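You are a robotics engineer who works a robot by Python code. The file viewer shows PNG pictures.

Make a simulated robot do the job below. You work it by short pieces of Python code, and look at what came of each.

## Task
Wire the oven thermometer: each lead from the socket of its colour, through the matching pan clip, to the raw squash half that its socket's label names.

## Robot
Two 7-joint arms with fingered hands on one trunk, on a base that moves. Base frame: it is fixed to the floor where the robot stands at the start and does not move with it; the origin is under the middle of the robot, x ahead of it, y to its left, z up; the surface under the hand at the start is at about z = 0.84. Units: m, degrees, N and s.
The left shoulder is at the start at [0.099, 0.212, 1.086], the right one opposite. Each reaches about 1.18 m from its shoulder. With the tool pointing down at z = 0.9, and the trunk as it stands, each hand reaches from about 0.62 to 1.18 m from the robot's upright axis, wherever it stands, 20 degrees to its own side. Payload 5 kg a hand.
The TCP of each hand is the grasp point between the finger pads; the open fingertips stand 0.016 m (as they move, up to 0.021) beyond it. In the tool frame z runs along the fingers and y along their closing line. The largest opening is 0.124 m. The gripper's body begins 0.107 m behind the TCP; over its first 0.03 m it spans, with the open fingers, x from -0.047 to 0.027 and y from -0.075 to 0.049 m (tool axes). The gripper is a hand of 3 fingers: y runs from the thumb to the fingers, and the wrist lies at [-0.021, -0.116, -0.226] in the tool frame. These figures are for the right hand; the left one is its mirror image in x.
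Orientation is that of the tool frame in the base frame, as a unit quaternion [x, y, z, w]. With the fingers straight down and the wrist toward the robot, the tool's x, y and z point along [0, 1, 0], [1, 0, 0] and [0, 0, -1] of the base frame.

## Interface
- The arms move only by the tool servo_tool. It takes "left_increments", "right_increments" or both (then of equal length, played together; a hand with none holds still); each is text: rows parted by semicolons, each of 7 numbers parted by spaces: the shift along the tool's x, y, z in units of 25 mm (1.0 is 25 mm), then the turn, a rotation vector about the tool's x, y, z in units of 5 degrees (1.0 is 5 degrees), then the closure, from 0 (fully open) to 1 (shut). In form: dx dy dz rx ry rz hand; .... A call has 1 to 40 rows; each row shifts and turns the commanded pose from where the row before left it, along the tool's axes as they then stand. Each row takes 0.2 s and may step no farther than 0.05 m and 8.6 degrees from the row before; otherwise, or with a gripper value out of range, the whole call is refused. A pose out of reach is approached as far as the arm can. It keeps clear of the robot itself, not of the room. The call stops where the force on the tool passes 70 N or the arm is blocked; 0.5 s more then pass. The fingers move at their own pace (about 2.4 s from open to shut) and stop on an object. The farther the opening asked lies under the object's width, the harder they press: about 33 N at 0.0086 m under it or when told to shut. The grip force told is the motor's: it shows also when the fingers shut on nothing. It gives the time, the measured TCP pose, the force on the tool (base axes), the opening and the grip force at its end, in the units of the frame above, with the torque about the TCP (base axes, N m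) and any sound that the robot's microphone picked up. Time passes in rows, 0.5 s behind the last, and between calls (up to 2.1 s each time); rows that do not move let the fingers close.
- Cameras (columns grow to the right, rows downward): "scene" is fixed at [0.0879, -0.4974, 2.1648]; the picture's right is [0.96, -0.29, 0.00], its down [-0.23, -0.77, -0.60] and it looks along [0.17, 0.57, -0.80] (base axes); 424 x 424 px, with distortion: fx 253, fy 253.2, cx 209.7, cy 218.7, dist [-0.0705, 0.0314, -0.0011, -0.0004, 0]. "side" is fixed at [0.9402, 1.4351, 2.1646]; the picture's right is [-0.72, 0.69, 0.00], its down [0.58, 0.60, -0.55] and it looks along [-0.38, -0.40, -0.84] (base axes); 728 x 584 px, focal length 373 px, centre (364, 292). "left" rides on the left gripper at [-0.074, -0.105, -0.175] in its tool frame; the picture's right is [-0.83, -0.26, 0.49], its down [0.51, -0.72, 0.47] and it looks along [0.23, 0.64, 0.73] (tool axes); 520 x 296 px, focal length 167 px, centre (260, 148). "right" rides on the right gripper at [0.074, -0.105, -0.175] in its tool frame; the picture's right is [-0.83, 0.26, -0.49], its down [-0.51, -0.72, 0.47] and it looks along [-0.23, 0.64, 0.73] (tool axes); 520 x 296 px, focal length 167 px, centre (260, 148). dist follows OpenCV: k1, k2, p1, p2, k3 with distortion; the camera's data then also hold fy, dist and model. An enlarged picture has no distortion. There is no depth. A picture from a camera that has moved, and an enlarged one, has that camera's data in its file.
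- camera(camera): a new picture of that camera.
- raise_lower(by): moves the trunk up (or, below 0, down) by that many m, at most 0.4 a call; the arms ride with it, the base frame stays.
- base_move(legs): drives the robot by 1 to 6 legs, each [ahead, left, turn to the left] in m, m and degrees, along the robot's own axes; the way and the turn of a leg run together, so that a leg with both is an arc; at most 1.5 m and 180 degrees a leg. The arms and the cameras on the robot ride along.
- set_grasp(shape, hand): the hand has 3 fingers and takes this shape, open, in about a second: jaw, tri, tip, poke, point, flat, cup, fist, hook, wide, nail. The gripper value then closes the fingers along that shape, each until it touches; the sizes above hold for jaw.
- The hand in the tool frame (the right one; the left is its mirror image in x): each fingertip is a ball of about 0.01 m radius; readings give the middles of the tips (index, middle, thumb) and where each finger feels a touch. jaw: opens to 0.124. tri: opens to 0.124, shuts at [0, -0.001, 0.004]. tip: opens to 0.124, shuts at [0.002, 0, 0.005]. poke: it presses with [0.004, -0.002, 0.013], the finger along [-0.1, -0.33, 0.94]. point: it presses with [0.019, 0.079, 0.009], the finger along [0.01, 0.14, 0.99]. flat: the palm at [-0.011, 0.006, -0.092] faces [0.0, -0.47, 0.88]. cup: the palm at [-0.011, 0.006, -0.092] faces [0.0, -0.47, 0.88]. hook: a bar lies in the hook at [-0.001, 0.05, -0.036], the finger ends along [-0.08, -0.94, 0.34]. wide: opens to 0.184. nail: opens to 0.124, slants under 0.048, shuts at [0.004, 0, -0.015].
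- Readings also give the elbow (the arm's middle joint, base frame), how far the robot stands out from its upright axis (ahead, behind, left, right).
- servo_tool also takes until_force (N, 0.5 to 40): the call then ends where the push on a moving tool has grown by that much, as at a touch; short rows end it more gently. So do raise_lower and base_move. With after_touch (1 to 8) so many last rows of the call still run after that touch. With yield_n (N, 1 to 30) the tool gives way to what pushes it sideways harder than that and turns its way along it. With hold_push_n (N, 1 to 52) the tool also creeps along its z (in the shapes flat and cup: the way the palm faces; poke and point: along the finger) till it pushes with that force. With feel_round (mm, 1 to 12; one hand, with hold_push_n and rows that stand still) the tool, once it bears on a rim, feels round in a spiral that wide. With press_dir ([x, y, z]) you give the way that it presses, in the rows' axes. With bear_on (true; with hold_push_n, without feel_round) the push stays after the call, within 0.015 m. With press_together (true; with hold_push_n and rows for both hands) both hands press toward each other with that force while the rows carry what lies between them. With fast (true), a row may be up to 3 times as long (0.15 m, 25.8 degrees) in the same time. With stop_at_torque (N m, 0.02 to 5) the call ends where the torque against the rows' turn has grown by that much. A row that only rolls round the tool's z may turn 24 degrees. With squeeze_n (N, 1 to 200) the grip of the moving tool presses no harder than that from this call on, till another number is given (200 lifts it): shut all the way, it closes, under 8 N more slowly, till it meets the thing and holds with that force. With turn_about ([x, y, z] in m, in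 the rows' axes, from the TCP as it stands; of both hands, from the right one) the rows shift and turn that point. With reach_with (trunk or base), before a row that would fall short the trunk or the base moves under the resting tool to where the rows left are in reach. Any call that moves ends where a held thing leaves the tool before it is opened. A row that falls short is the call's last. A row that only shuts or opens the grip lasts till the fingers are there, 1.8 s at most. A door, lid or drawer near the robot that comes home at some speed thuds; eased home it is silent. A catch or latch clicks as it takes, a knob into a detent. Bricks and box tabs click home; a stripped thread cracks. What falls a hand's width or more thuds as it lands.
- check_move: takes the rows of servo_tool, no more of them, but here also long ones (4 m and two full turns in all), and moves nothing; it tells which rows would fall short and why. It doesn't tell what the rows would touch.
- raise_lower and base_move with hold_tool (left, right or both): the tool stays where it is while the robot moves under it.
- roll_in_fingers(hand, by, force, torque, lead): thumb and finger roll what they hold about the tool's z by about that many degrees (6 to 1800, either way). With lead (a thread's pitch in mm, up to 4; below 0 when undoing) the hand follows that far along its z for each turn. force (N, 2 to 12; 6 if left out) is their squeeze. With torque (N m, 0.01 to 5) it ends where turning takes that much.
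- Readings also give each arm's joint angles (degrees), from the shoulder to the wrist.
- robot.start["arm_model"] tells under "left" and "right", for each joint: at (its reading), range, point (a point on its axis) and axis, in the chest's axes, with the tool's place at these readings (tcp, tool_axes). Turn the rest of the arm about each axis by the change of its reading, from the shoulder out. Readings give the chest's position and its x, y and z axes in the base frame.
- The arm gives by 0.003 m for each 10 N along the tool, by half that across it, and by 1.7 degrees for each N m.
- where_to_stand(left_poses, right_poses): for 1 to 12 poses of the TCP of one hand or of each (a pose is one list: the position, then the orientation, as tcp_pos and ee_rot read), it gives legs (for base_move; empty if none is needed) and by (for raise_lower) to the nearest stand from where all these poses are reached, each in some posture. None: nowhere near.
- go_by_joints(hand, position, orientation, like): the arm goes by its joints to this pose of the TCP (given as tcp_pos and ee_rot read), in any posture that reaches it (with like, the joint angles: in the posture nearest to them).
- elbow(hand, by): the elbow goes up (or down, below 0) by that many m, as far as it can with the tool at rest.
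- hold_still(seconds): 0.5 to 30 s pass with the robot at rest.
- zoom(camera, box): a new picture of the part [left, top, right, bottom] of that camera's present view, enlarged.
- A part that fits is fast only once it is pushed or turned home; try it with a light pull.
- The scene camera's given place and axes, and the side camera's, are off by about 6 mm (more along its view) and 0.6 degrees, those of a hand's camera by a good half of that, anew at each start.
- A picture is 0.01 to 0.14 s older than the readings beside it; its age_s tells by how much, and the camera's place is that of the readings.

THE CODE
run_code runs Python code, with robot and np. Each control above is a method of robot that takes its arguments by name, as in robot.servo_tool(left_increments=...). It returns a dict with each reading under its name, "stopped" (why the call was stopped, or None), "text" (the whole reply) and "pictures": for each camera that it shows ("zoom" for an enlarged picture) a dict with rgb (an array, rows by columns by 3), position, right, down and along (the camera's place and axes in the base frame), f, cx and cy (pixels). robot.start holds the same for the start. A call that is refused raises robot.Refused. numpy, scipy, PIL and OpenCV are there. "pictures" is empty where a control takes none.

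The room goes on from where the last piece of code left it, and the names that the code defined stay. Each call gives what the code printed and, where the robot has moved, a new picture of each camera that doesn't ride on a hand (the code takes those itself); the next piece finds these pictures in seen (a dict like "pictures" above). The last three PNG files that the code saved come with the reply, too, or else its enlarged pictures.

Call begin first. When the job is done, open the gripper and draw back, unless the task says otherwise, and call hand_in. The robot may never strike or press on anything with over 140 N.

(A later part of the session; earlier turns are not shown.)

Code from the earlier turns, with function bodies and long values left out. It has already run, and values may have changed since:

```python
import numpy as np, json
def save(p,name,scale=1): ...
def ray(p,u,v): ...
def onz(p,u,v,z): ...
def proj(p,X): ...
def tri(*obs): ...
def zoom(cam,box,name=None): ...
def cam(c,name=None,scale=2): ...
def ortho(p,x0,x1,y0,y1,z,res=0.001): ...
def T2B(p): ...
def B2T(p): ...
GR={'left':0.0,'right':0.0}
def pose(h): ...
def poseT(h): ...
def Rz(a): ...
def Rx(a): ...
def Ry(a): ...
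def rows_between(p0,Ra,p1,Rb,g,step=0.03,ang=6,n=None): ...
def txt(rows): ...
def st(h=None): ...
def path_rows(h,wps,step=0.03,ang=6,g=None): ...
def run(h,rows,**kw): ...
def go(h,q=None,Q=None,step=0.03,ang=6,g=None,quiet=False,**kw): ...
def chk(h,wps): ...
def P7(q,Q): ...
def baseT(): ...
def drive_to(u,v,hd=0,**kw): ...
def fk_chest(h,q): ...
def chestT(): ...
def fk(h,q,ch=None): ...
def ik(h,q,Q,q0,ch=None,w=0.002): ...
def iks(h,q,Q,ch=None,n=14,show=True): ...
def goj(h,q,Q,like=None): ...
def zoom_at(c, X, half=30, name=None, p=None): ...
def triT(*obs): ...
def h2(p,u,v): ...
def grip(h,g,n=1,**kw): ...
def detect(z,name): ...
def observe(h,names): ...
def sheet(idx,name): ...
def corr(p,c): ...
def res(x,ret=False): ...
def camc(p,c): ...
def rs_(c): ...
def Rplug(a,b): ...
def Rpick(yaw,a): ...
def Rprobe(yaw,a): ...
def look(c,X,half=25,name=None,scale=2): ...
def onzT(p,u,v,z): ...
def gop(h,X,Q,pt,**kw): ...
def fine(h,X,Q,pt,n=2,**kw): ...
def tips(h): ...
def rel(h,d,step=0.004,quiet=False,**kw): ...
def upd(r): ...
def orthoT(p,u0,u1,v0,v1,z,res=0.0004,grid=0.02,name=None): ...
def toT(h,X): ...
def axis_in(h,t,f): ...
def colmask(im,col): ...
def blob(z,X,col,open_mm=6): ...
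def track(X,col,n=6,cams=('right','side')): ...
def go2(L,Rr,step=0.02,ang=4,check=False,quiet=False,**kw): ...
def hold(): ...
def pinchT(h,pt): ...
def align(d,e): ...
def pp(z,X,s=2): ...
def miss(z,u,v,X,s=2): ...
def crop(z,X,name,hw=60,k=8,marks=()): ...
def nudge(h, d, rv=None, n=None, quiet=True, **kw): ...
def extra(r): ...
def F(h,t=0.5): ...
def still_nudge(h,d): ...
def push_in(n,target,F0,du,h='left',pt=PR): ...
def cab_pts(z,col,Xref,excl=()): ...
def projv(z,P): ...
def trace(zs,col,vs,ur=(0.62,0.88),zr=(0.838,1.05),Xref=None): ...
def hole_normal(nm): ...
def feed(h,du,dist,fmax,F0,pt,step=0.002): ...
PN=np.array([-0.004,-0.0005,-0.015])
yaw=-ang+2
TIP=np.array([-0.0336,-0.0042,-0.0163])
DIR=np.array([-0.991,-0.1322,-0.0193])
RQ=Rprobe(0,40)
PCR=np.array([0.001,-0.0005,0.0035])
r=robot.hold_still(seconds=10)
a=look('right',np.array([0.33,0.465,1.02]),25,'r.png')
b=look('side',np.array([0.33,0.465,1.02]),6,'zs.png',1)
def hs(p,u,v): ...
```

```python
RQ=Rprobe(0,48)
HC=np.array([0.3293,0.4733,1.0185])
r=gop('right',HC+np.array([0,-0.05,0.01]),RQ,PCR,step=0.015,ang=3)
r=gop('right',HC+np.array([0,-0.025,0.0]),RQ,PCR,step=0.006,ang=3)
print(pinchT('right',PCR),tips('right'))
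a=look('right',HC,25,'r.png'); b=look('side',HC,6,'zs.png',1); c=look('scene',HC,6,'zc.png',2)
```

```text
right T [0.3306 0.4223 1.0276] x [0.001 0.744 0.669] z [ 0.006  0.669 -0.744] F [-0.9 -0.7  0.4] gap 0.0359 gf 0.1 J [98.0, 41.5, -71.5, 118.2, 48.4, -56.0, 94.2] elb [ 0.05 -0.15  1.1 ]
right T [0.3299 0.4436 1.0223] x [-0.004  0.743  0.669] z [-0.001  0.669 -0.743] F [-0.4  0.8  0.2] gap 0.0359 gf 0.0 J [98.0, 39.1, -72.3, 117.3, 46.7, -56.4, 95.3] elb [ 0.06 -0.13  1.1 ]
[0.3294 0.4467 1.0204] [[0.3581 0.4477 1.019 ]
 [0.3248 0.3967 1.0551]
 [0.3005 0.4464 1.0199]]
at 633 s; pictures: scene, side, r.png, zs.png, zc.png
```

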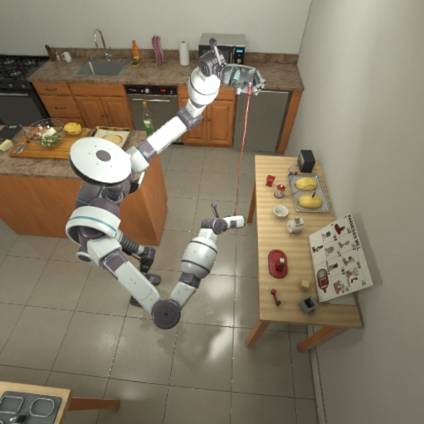

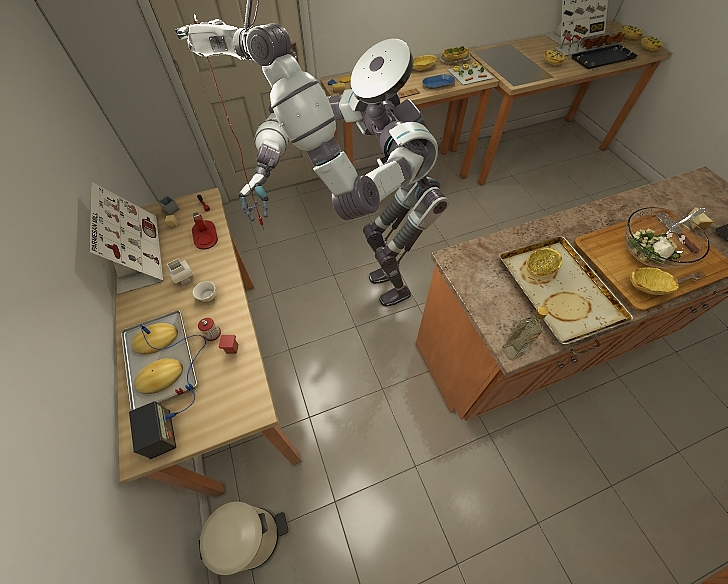

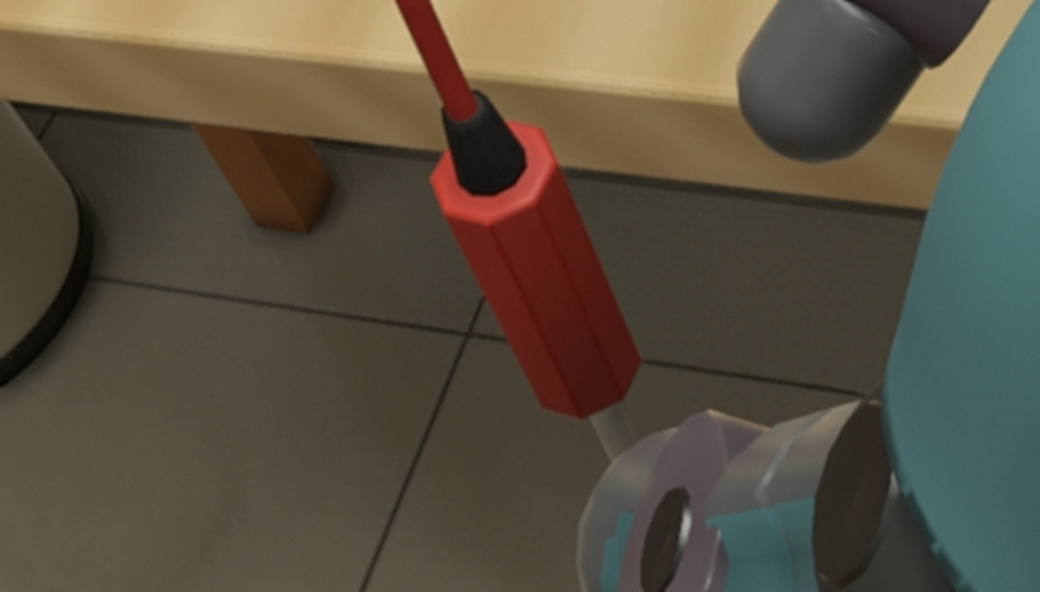

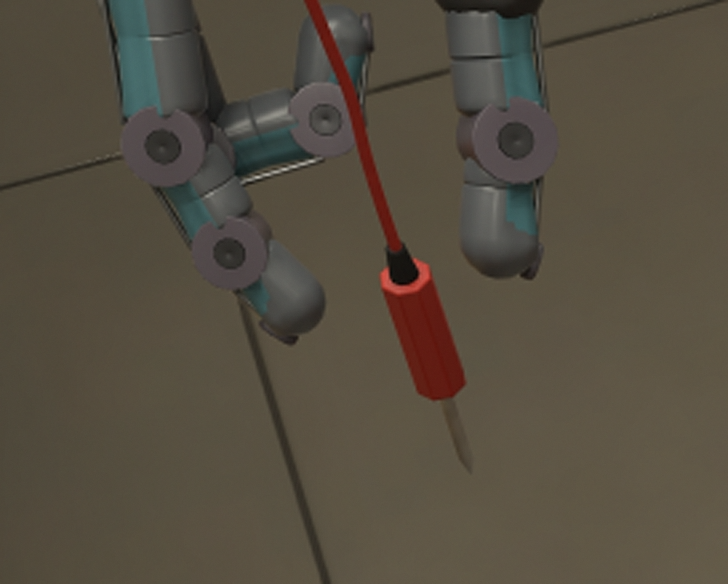

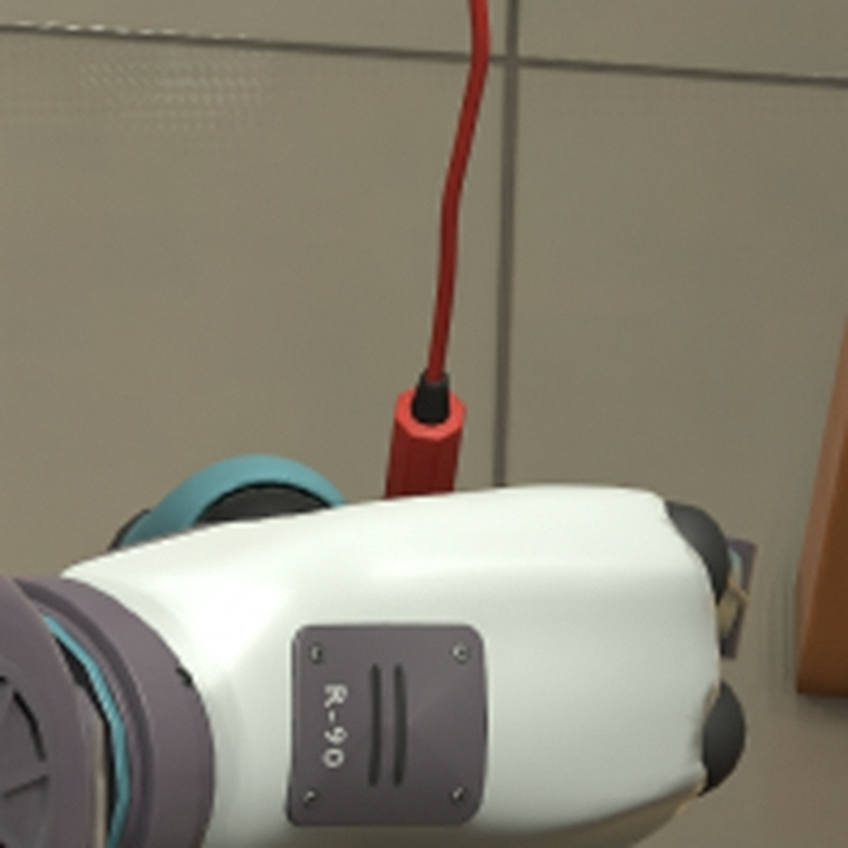

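```python
top,e=triT(h2(a,495,172),h2(b,406*2,277*2)); print(top,e)
top2,e=triT(h2(a,495,172),h2(b,406*2,277*2),h2(c,430,415)); print(top2,e)
tp=tips('right')
print(pp(b,tp[0],1),pp(b,tp[2],1), pp(a,tp[0]),pp(a,tp[2]))
```

```text
[0.3279 0.4712 1.0389] [0.0001, 0.0001]
[0.3289 0.4681 1.0351] [0.0046, 0.0012, 0.0047]
[292.8 301.6] [503.3 238.9] [806.3  92.8] [674.  532.8]
at 633 s; pictures: none, as the robot has not moved
```

```python
HC=np.array([0.3287,0.4718,1.018])
r=gop('right',HC,RQ,PCR,step=0.005,ang=3)
d=HC-pinchT('right',PCR); print(d)
if np.linalg.norm(d)>0.001: r=nudge('right',d,n=2)
print(pinchT('right',PCR))
r=grip('right',0.8,2)
a=look('right',HC,25,'r.png'); b=look('side',HC,6,'zs.png',1)
```

```text
right T [0.3296 0.4695 1.021 ] x [-0.003  0.744  0.668] z [-0.002  0.668 -0.744] F [ 0.8 -0.2  0.1] gap 0.0359 gf 0.0 J [97.6, 36.0, -72.4, 116.3, 44.7, -57.9, 96.7] elb [ 0.08 -0.11  1.09]
[-0.0003 -0.0008 -0.0011]
right moved [-0.8 -1.1 -2.2] F [ 0.3 -1.   0.8] gap 0.0359 []
[0.3283 0.4715 1.0169]
at 638 s; pictures: scene, side, r.png, zs.png
```

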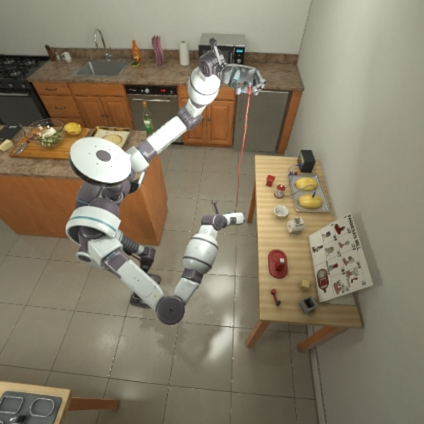

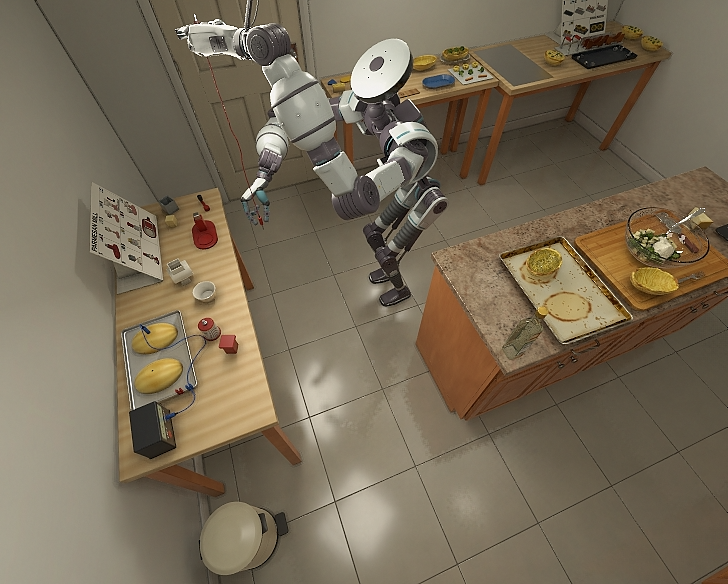

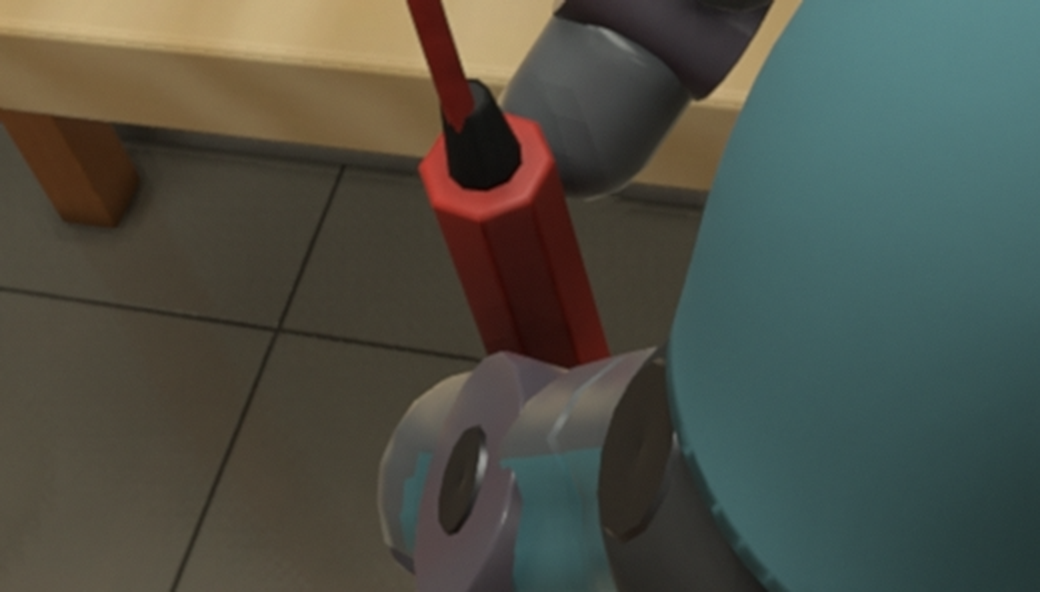

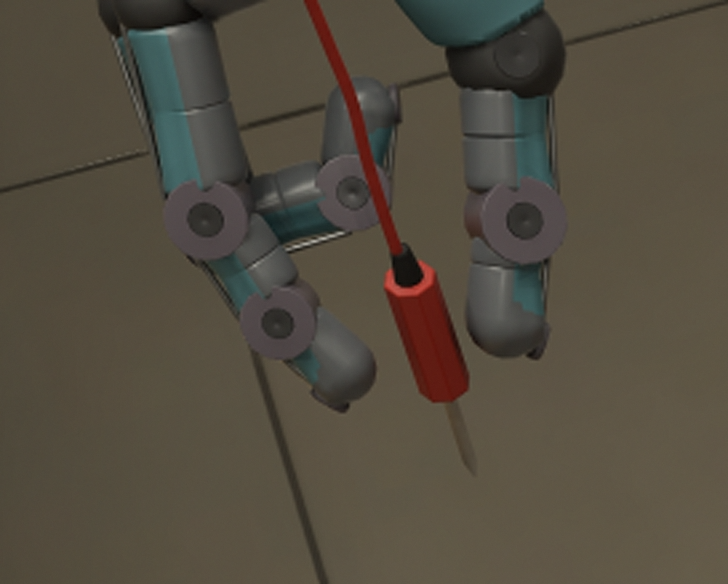

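```python
r=run('right',[[0]*6+[1.0]]*5,squeeze_n=10); GR['right']=1.0
st(); print(tips('right'))
a=look('right',HC,25,'r.png'); b=look('side',HC,6,'zs.png',1)
```

```text
left T [0.3292 0.4594 1.7297] x [-0.032  0.17  -0.985] z [ 0.169 -0.97  -0.173] F [-0.3  0.1  0. ] gap 0.0058 gf 12.1 J [139.6, 42.4, -49.0, 87.3, -89.8, 64.3, -82.6] elb [0.04 0.87 1.38]
right T [0.3289 0.4685 1.0188] x [-0.004  0.742  0.67 ] z [-0.002  0.67  -0.742] F [-0.1 -0.2  0.6] gap 0.009 gf 10.5 J [97.4, 36.2, -72.3, 116.5, 44.6, -57.9, 96.7] elb [ 0.07 -0.11  1.09]
[[0.3428 0.4736 1.0174]
 [0.3247 0.4115 1.0625]
 [0.3142 0.4702 1.0172]]
at 640 s; pictures: scene, side, r.png, zs.png
```

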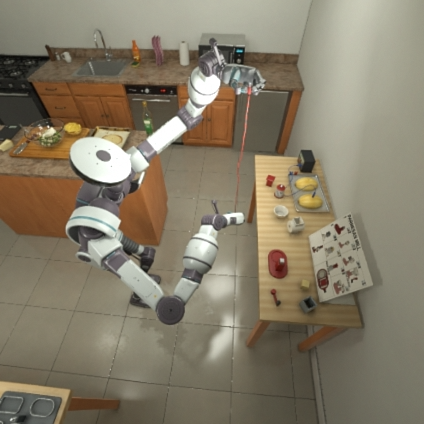

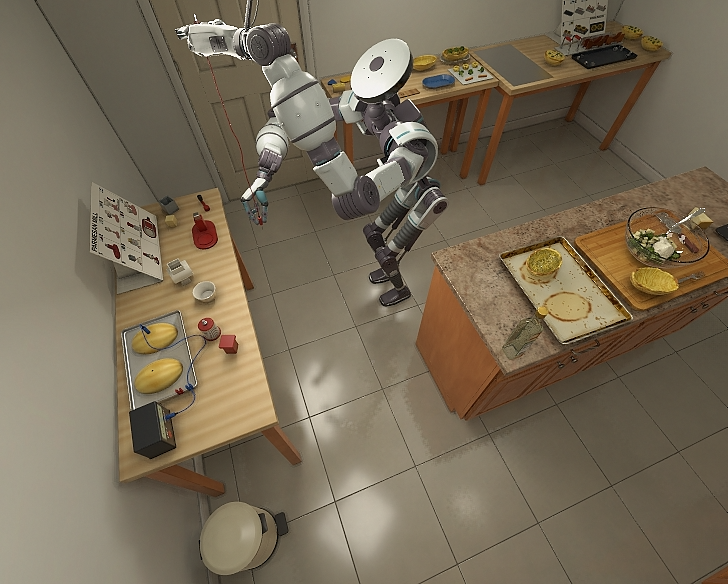

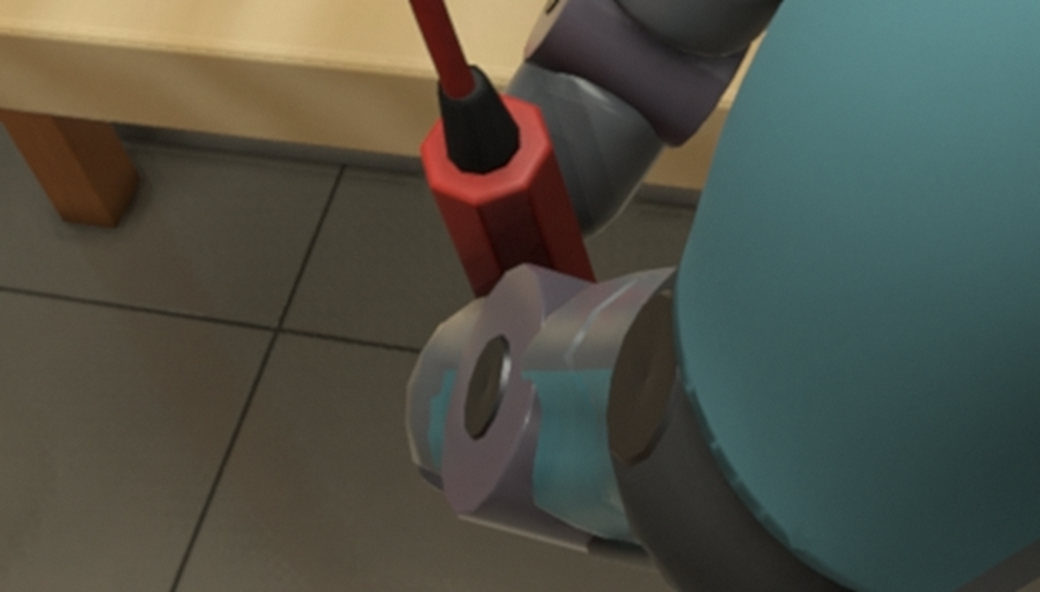

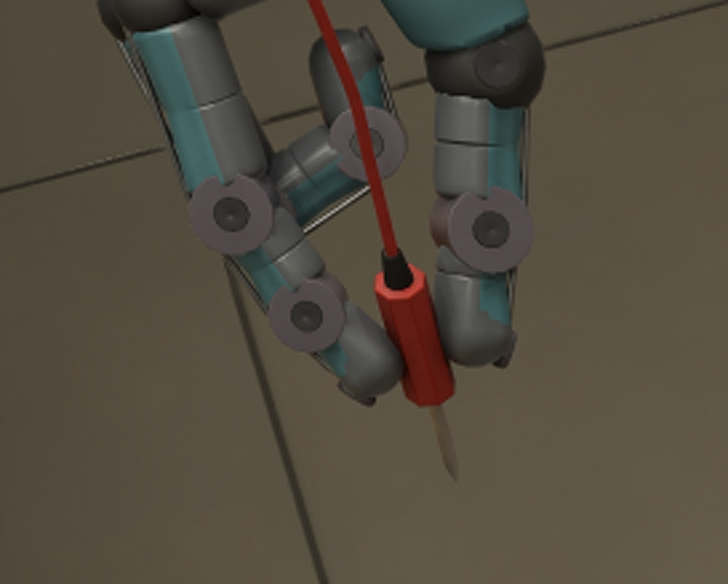

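```python
q,Q=poseT('left')
r=go('left',q+np.array([0,0.01,-0.06]),Q,step=0.01)
L=(np.array([0.30,0.655,1.30]),Rplug(0,40)); Rr=(np.array([0.30,0.225,1.22]),Rprobe(15,48))
print(L[1].round(2),Rr[1].round(2))
print(go2(L,Rr,check=True))
```

```text
left T [0.3279 0.4694 1.6701] x [-0.032  0.17  -0.985] z [ 0.169 -0.97  -0.173] F [0.1 0.2 0.4] gap 0.0058 gf 12.3 J [133.5, 47.3, -48.2, 95.3, -90.7, 60.8, -80.8] elb [0.03 0.9  1.34]
[[-1.    0.    0.  ]
 [-0.    0.77 -0.64]
 [-0.   -0.64 -0.77]] [[-0.19  0.97 -0.17]
 [ 0.72  0.26  0.65]
 [ 0.67  0.   -0.74]]
every row is in reach
left fingertips at the last pose, as now bent (base frame): [[0.541, 0.505, 1.303], [0.532, 0.536, 1.356], [0.531, 0.487, 1.322]]
right fingertips at the last pose, as now bent (base frame): [[0.377, 0.097, 1.219], [0.352, 0.037, 1.265], [0.349, 0.098, 1.218]]
at 642 s; pictures: scene, side
```

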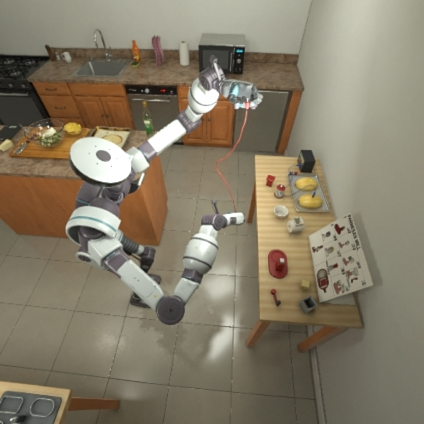

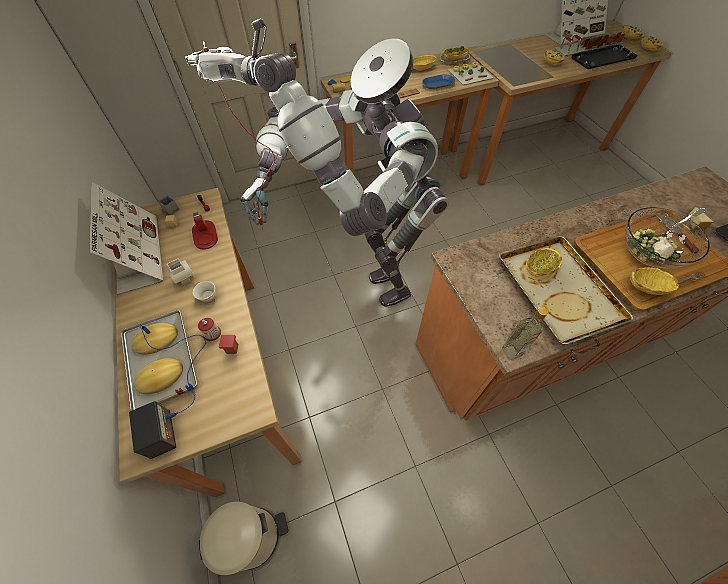

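```python
r=go2(L,Rr)
a=cam('right','r.png'); l=cam('left','l.png')
```

```text
left T [0.3027 0.6556 1.2998] x [-1.     0.008  0.   ] z [-0.005 -0.644 -0.765] F [ 0.3  0.6 -0.1] gap 0.0056 gf 12.0 J [145.8, 56.9, -88.1, 93.6, -70.0, 111.5, -48.3] elb [-0.04  0.95  1.36]
right T [0.3003 0.2233 1.221 ] x [-0.186  0.719  0.669] z [-0.175  0.646 -0.743] F [ 0.7 -0.3 -0.8] gap 0.0091 gf 10.2 J [109.1, 61.0, -59.1, 112.7, 100.0, -59.6, 50.5] elb [-0.05 -0.26  1.2 ]
at 648 s; pictures: scene, side, r.png, l.png
```

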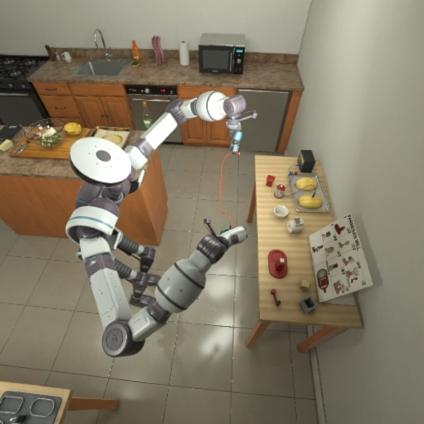

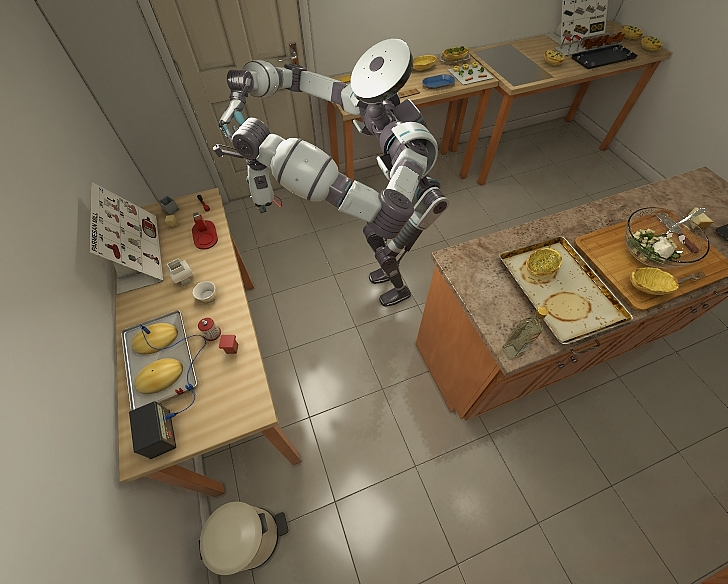

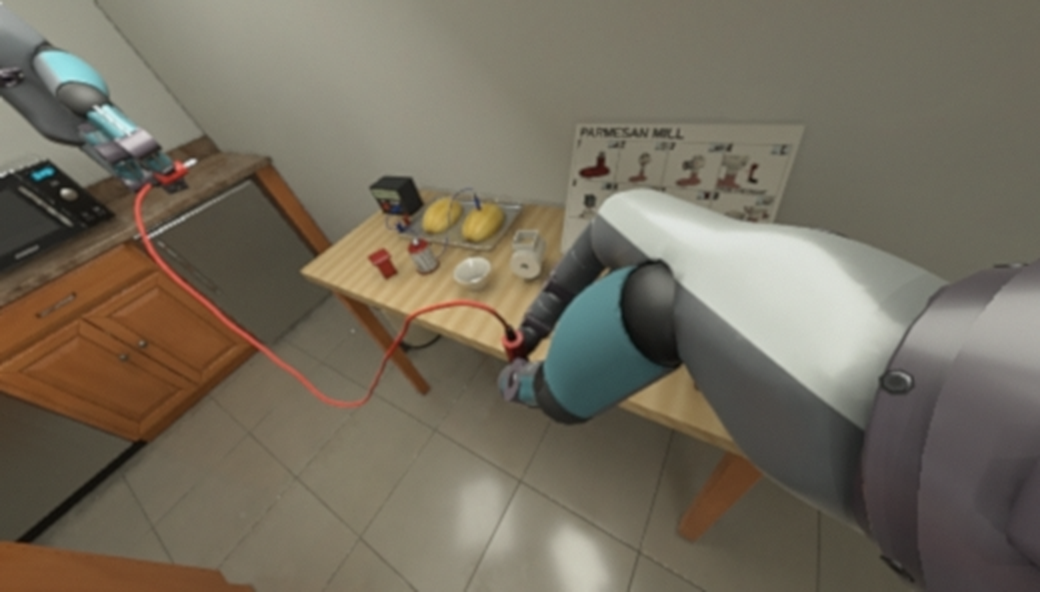

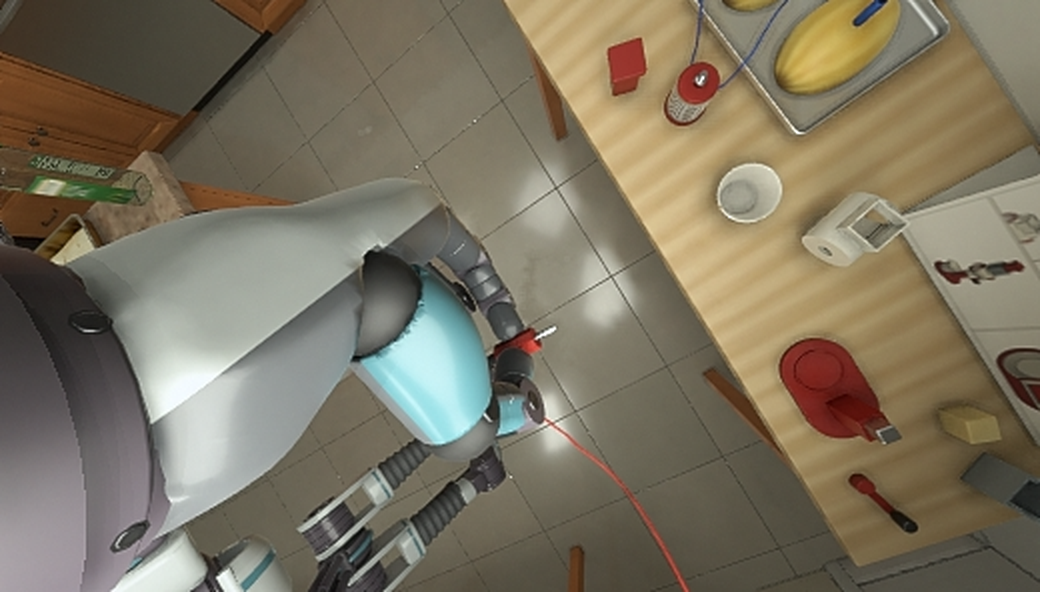

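```python
r=drive_to(-0.12,0.356); r=drive_to(0.04,0.47); r=drive_to(0.05,0.92)
st()
a=cam('right','r.png'); l=cam('left','l.png')
```

```text
stopped None [-0.121  0.355 -0.6  ] [0.771, 0.264, 0.674, 0.707]
stopped None [ 0.042  0.467 -0.7  ] [0.771, 0.264, 0.674, 0.707]
stopped None [ 0.052  0.916 -0.4  ] [0.771, 0.264, 0.675, 0.706]
left T [0.7321 1.2137 1.2984] x [-1.     0.005 -0.   ] z [-0.003 -0.642 -0.767] F [ 1.3 -0.5 -0.6] gap 0.0059 gf 11.5 J [145.8, 56.9, -88.1, 93.6, -70.1, 111.6, -48.3] elb [0.39 1.51 1.36]
right T [0.7303 0.7829 1.221 ] x [-0.188  0.719  0.669] z [-0.175  0.646 -0.743] F [ 1.   0.9 -0.2] gap 0.0091 gf 9.9 J [109.1, 61.0, -59.2, 112.7, 99.9, -59.7, 50.5] elb [0.38 0.3  1.2 ]
at 658 s; pictures: scene, side, r.png, l.png
```

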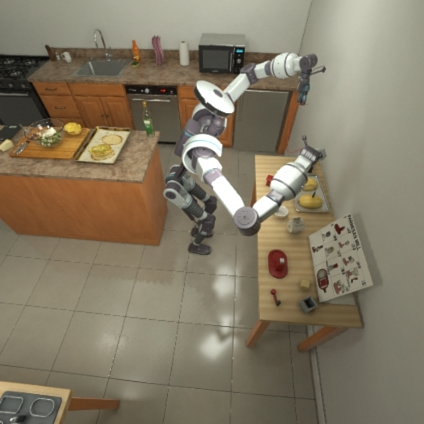

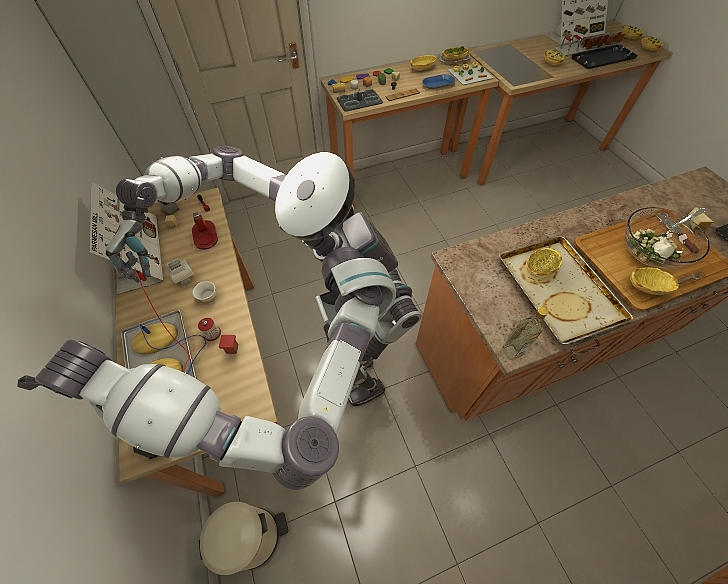

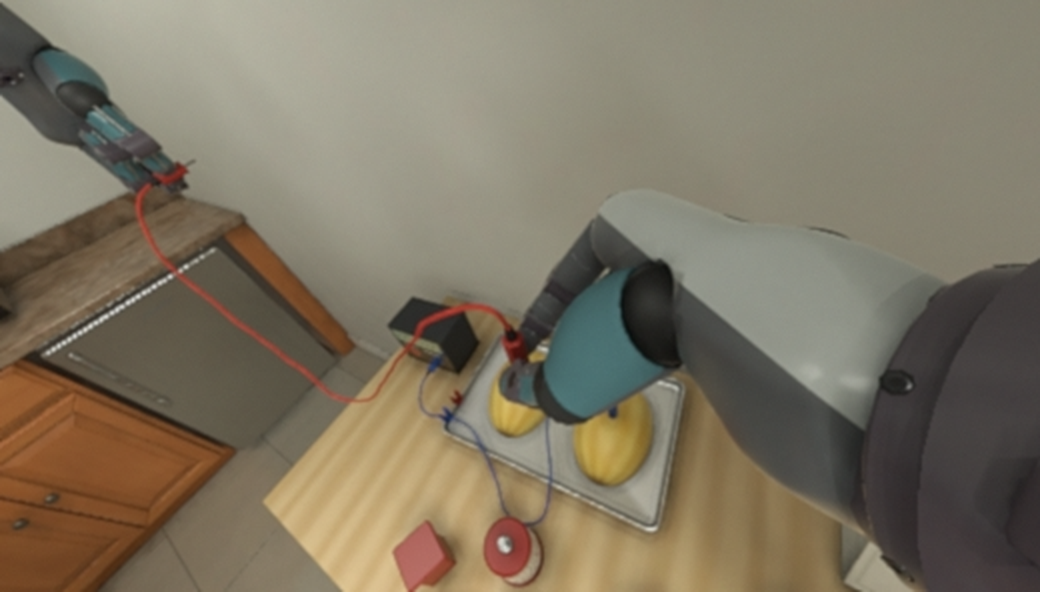

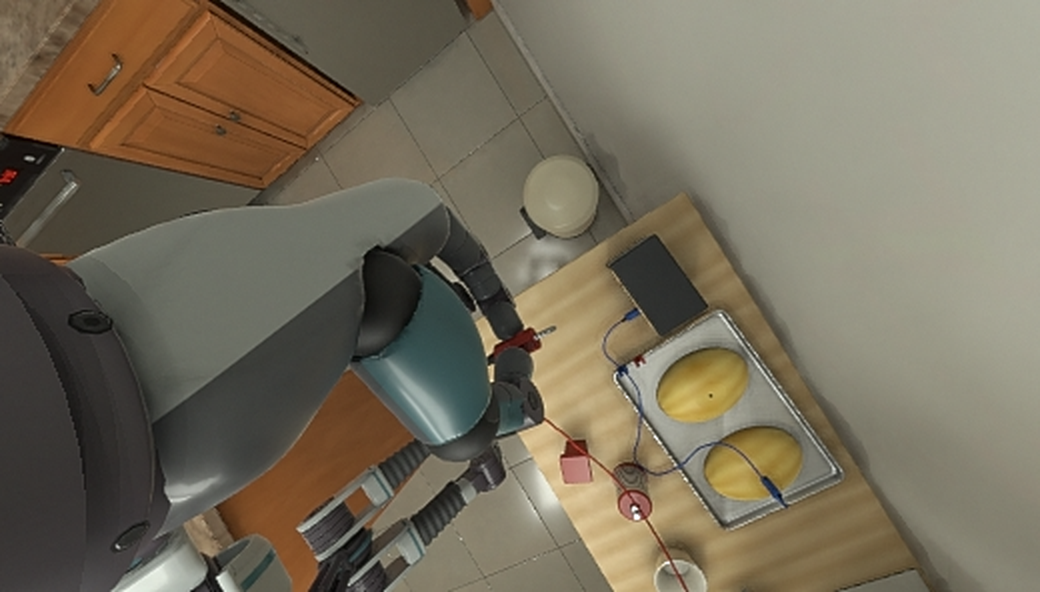

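```python
QI=Rz(4.5)@Rplug(0,22)@align(DIR,np.array([-1.,0,0]))
print(QI.round(3), QI@DIR)
L=(np.array([0.70,1.17,1.03]),QI); Rr=(np.array([0.77,0.74,1.13]),Rprobe(0,48))
print(go2(L,Rr,check=True))
r=go2(L,Rr)
P=toT('left',TIP-0.01*DIR)
zl=look('left',P,18,'zl.png'); zr=look('right',P,8,'zr.png'); a=cam('right','r.png')
```

```text
[[-0.979 -0.204  0.01 ]
 [-0.193  0.906 -0.376]
 [ 0.067 -0.37  -0.927]] [ 0.9969  0.0785 -0.    ]
every row is in reach
left fingertips at the last pose, as now bent (base frame): [[1.104, 0.829, 1.04], [1.089, 0.839, 1.099], [1.097, 0.805, 1.052]]
right fingertips at the last pose, as now bent (base frame): [[1.01, 0.389, 1.129], [0.969, 0.338, 1.175], [0.982, 0.398, 1.128]]
left T [0.6988 1.1697 1.032 ] x [-0.979 -0.195  0.067] z [ 0.011 -0.373 -0.928] F [ 0.2 -0.  -0.2] gap 0.0059 gf 12.3 J [131.8, 54.6, -99.7, 111.7, -84.5, 104.1, -22.7] elb [0.42 1.49 1.29]
right T [0.7698 0.7403 1.1303] x [0.    0.745 0.667] z [-0.003  0.667 -0.745] F [-0.1  0.3 -0.2] gap 0.01 gf 10.2 J [101.6, 65.8, -62.4, 115.9, 82.6, -51.0, 64.3] elb [0.34 0.28 1.18]
at 662 s; pictures: scene, side, zl.png, zr.png, r.png
```

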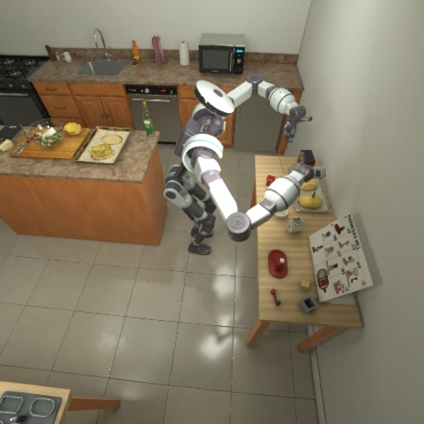

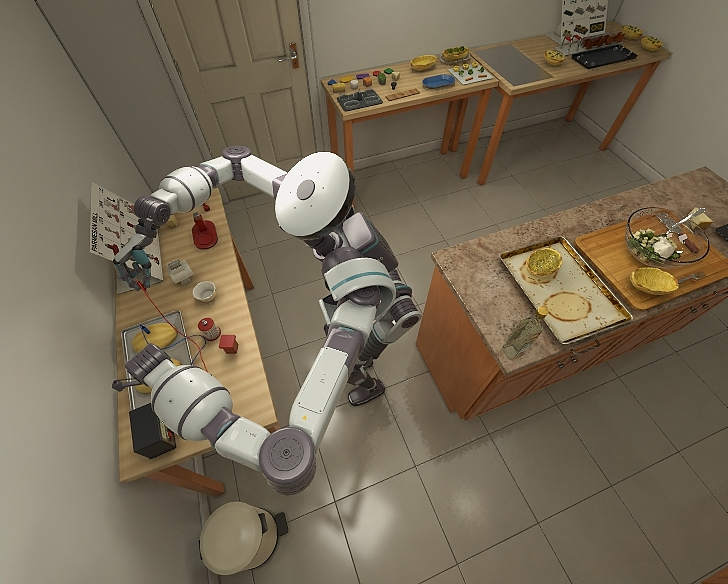

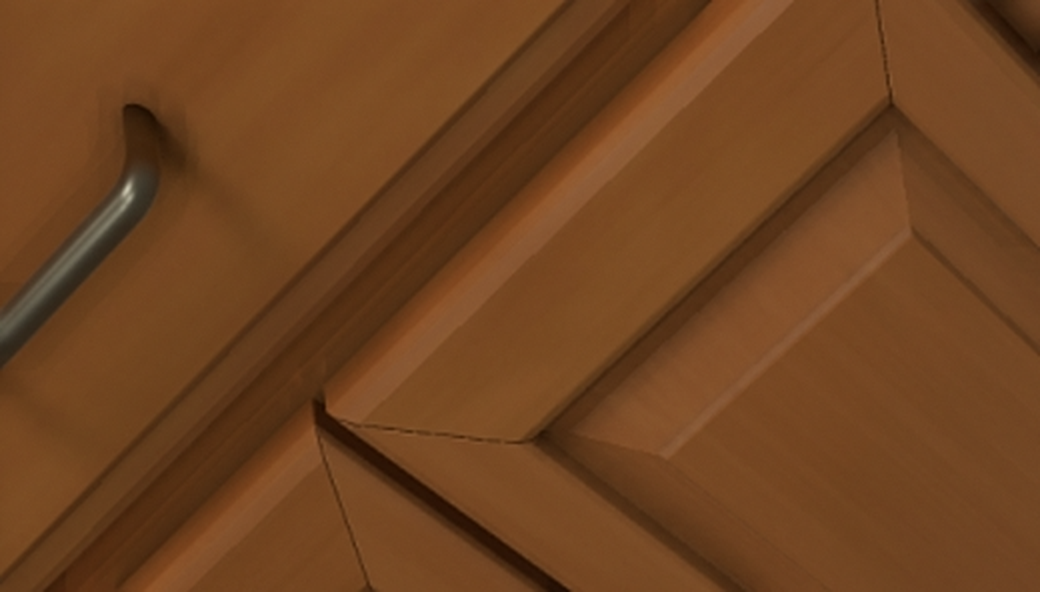

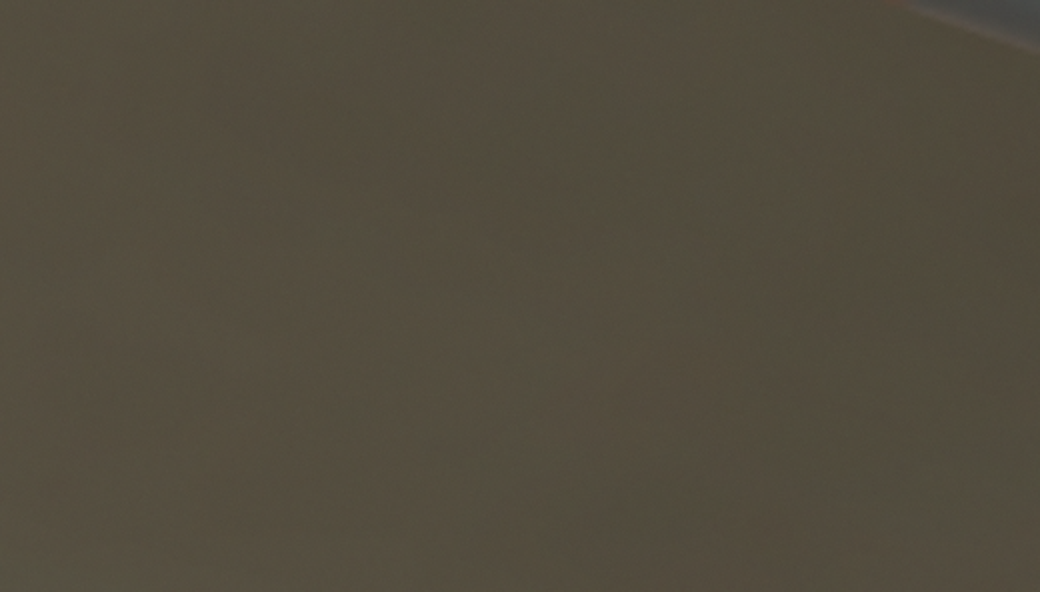

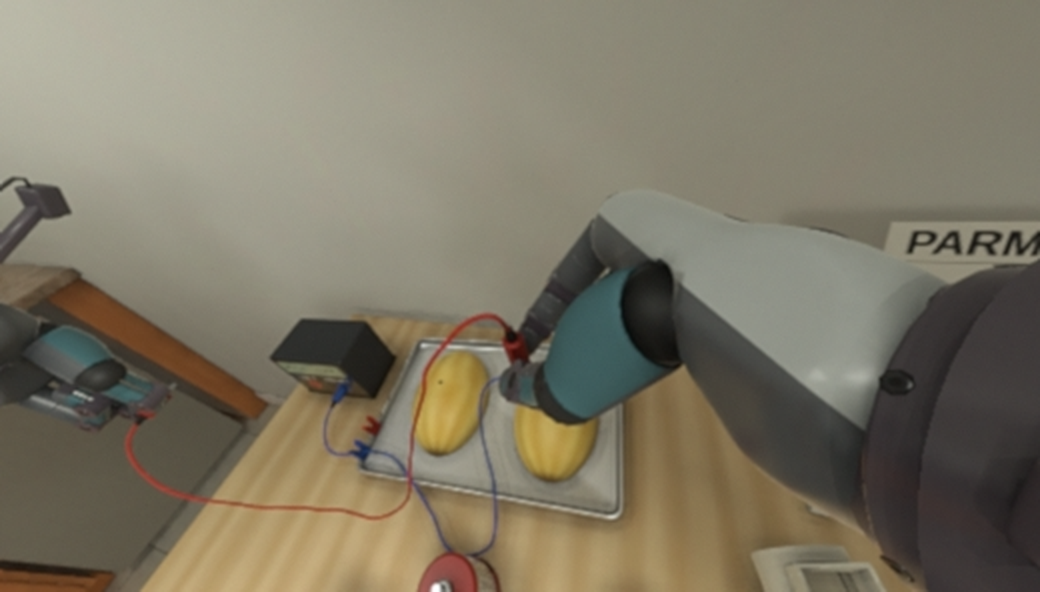

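```python
P=pinchT('left',TIP-0.01*DIR)
zl=look('left',P,18,'zl.png'); zr=look('right',P,8,'zr.png')
print(pp(zl,pinchT('left',TIP)),pp(zl,pinchT('left',TIP-0.014*DIR)),pp(zr,pinchT('left',TIP)),pp(zr,pinchT('left',TIP-0.014*DIR)))
```

```text
[647.4 196.7] [472.8 272.1] [718.2 143. ] [543.9 318.6]
at 662 s; pictures: zl.png, zr.png
```

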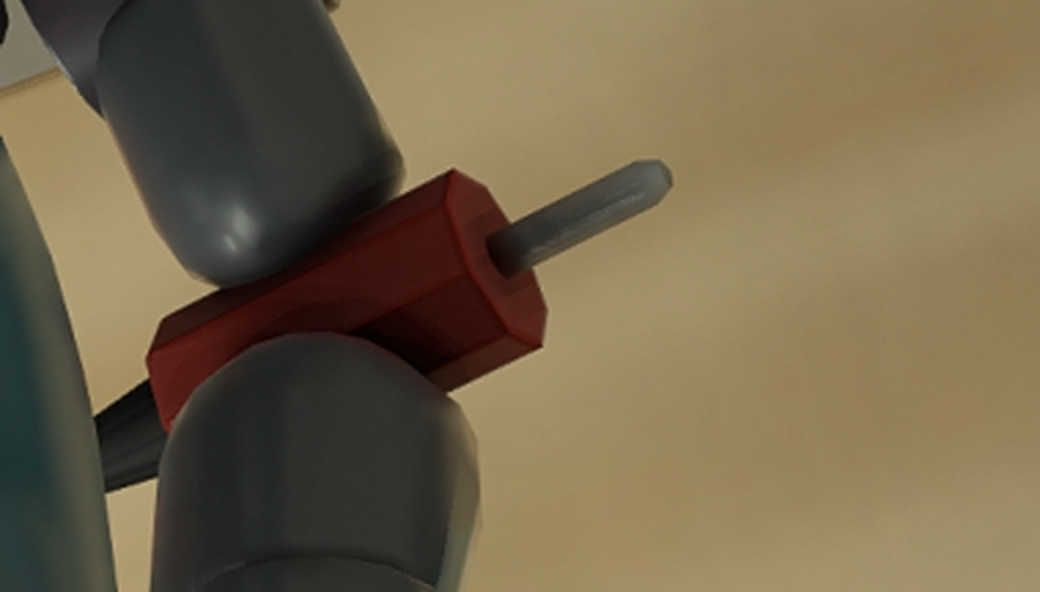

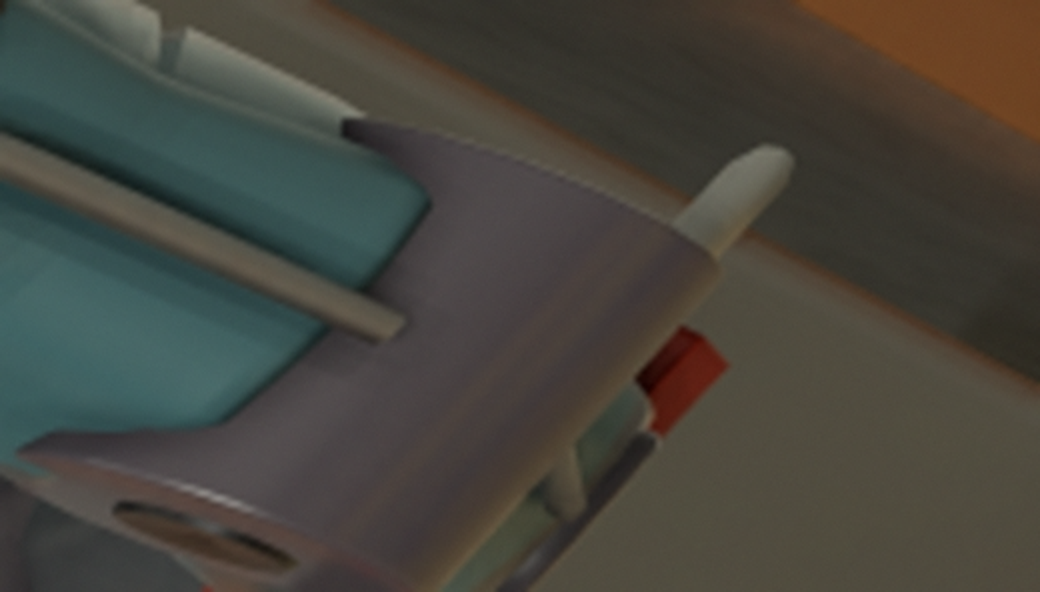

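```python
def rayT(z,u,v):
    p,uu,vv=h2(z,u,v)
    d=np.array(p['along'])+np.array(p['right'])*(uu-p['cx'])/p['f']+np.array(p['down'])*(vv-p['cy'])/p['f']
    d=B2T@d; return B2T@np.array(p['position']), d/np.linalg.norm(d)
def linedir(z1,a1,b1,z2,a2,b2):
    n1=np.cross(rayT(z1,*a1)[1],rayT(z1,*b1)[1]); n2=np.cross(rayT(z2,*a2)[1],rayT(z2,*b2)[1])
    d=np.cross(n1,n2); d/=np.linalg.norm(d)
    if d@(rayT(z1,*b1)[1]-rayT(z1,*a1)[1])<0: d=-d
    return d, np.degrees(np.arccos(abs(n1@n2)/np.linalg.norm(n1)/np.linalg.norm(n2)))
t,e=triT(h2(zl,667,177),h2(zr,781,152)); print(t,e,toT('left',t))
d,an=linedir(zl,(497,255),(667,177),zr,(695,243),(781,152)); print(d,an, poseT('left')[1].T@d)
print(tips('left'), [toT('left',x) for x in tips('left')])
```

```text
[0.7334 1.1797 1.0424] [0.0005, 0.0005] [-0.0352 -0.0018 -0.013 ]
Traceback (most recent call last):
  File "code119", line 11, in <module>
    d,an=linedir(zl,(497,255),(667,177),zr,(695,243),(781,152)); print(d,an, poseT('left')[1].T@d)
         ~~~~~~~^^^^^^^^^^^^^^^^^^^^^^^^^^^^^^^^^^^^^^^^^^^^^^^
  File "code119", line 6, in linedir
    n1=np.cross(rayT(z1,*a1)[1],rayT(z1,*b1)[1]); n2=np.cross(rayT(z2,*a2)[1],rayT(z2,*b2)[1])
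                ~~~~^^^^^^^^
  File "code119", line 4, in rayT
    d=B2T@d; return B2T@np.array(p['position']), d/np.linalg.norm(d)
      ~~~^~
ValueError: matmul: Input operand 0 does not have enough dimensions (has 0, gufunc core with signature (n?,k),(k,m?)->(n?,m?) requires 1)
at 662 s; pictures: none, as the robot has not moved
```

```python
print(type(B2T), B2T(np.array([1.,0,0])))
def rayT(z,u,v):
    p,uu,vv=h2(z,u,v)
    d=np.array(p['along'])+np.array(p['right'])*(uu-p['cx'])/p['f']+np.array(p['down'])*(vv-p['cy'])/p['f']
    d=B2T(d); return B2T(np.array(p['position'])), d/np.linalg.norm(d)
o,dd=rayT(zl,667,177); print(np.linalg.norm(np.cross(t-o,dd)))
d,an=linedir(zl,(497,255),(667,177),zr,(695,243),(781,152)); print(d,an, poseT('left')[1].T@d)
print(tips('left'), [toT('left',x) for x in tips('left')])
```

```text
<class 'function'> [0.9245 0.3811 0.    ]
0.0005400519484400795
[0.9951 0.0983 0.0142] 51.58862038543117 [-0.9919 -0.121  -0.0393]
[[0.7025 1.1871 1.0395]
 [0.6862 1.1913 1.0997]
 [0.7062 1.1629 1.0528]] [array([-0.0065,  0.0123, -0.0134]), array([ 0.0127, -0.0026, -0.071 ]), array([-0.0045, -0.0153, -0.0167])]
at 662 s; pictures: none, as the robot has not moved
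```

```python
TIP=np.array([-0.0355,-0.0035,-0.0155]); DIR=np.array([-0.9919,-0.124,-0.030]); DIR/=np.linalg.norm(DIR)
du=np.array([0.997,0.079,0]); du/=np.linalg.norm(du)
RS=np.array([0.823,1.177,0.877])
QI=Rz(4.5)@Rplug(0,22)@align(DIR,np.array([-1.,0,0]))
r=gop('left',RS-0.085*du+np.array([0,0,0.03]),QI,TIP,step=0.012)
print(pinchT('left',TIP))
zl=look('left',RS,35,'zl.png'); zr=look('right',RS-0.04*du,22,'zr.png')
```

```text
left T [0.7042 1.1615 0.8936] x [-0.981 -0.181  0.072] z [ 0.002 -0.381 -0.925] F [-0.1 -0.2  0.1] gap 0.0059 gf 12.1 J [121.7, 52.7, -104.9, 110.2, -93.9, 93.6, -22.2] elb [0.45 1.49 1.24]
[0.7397 1.1707 0.9067]
at 665 s; pictures: scene, side, zl.png, zr.png
```

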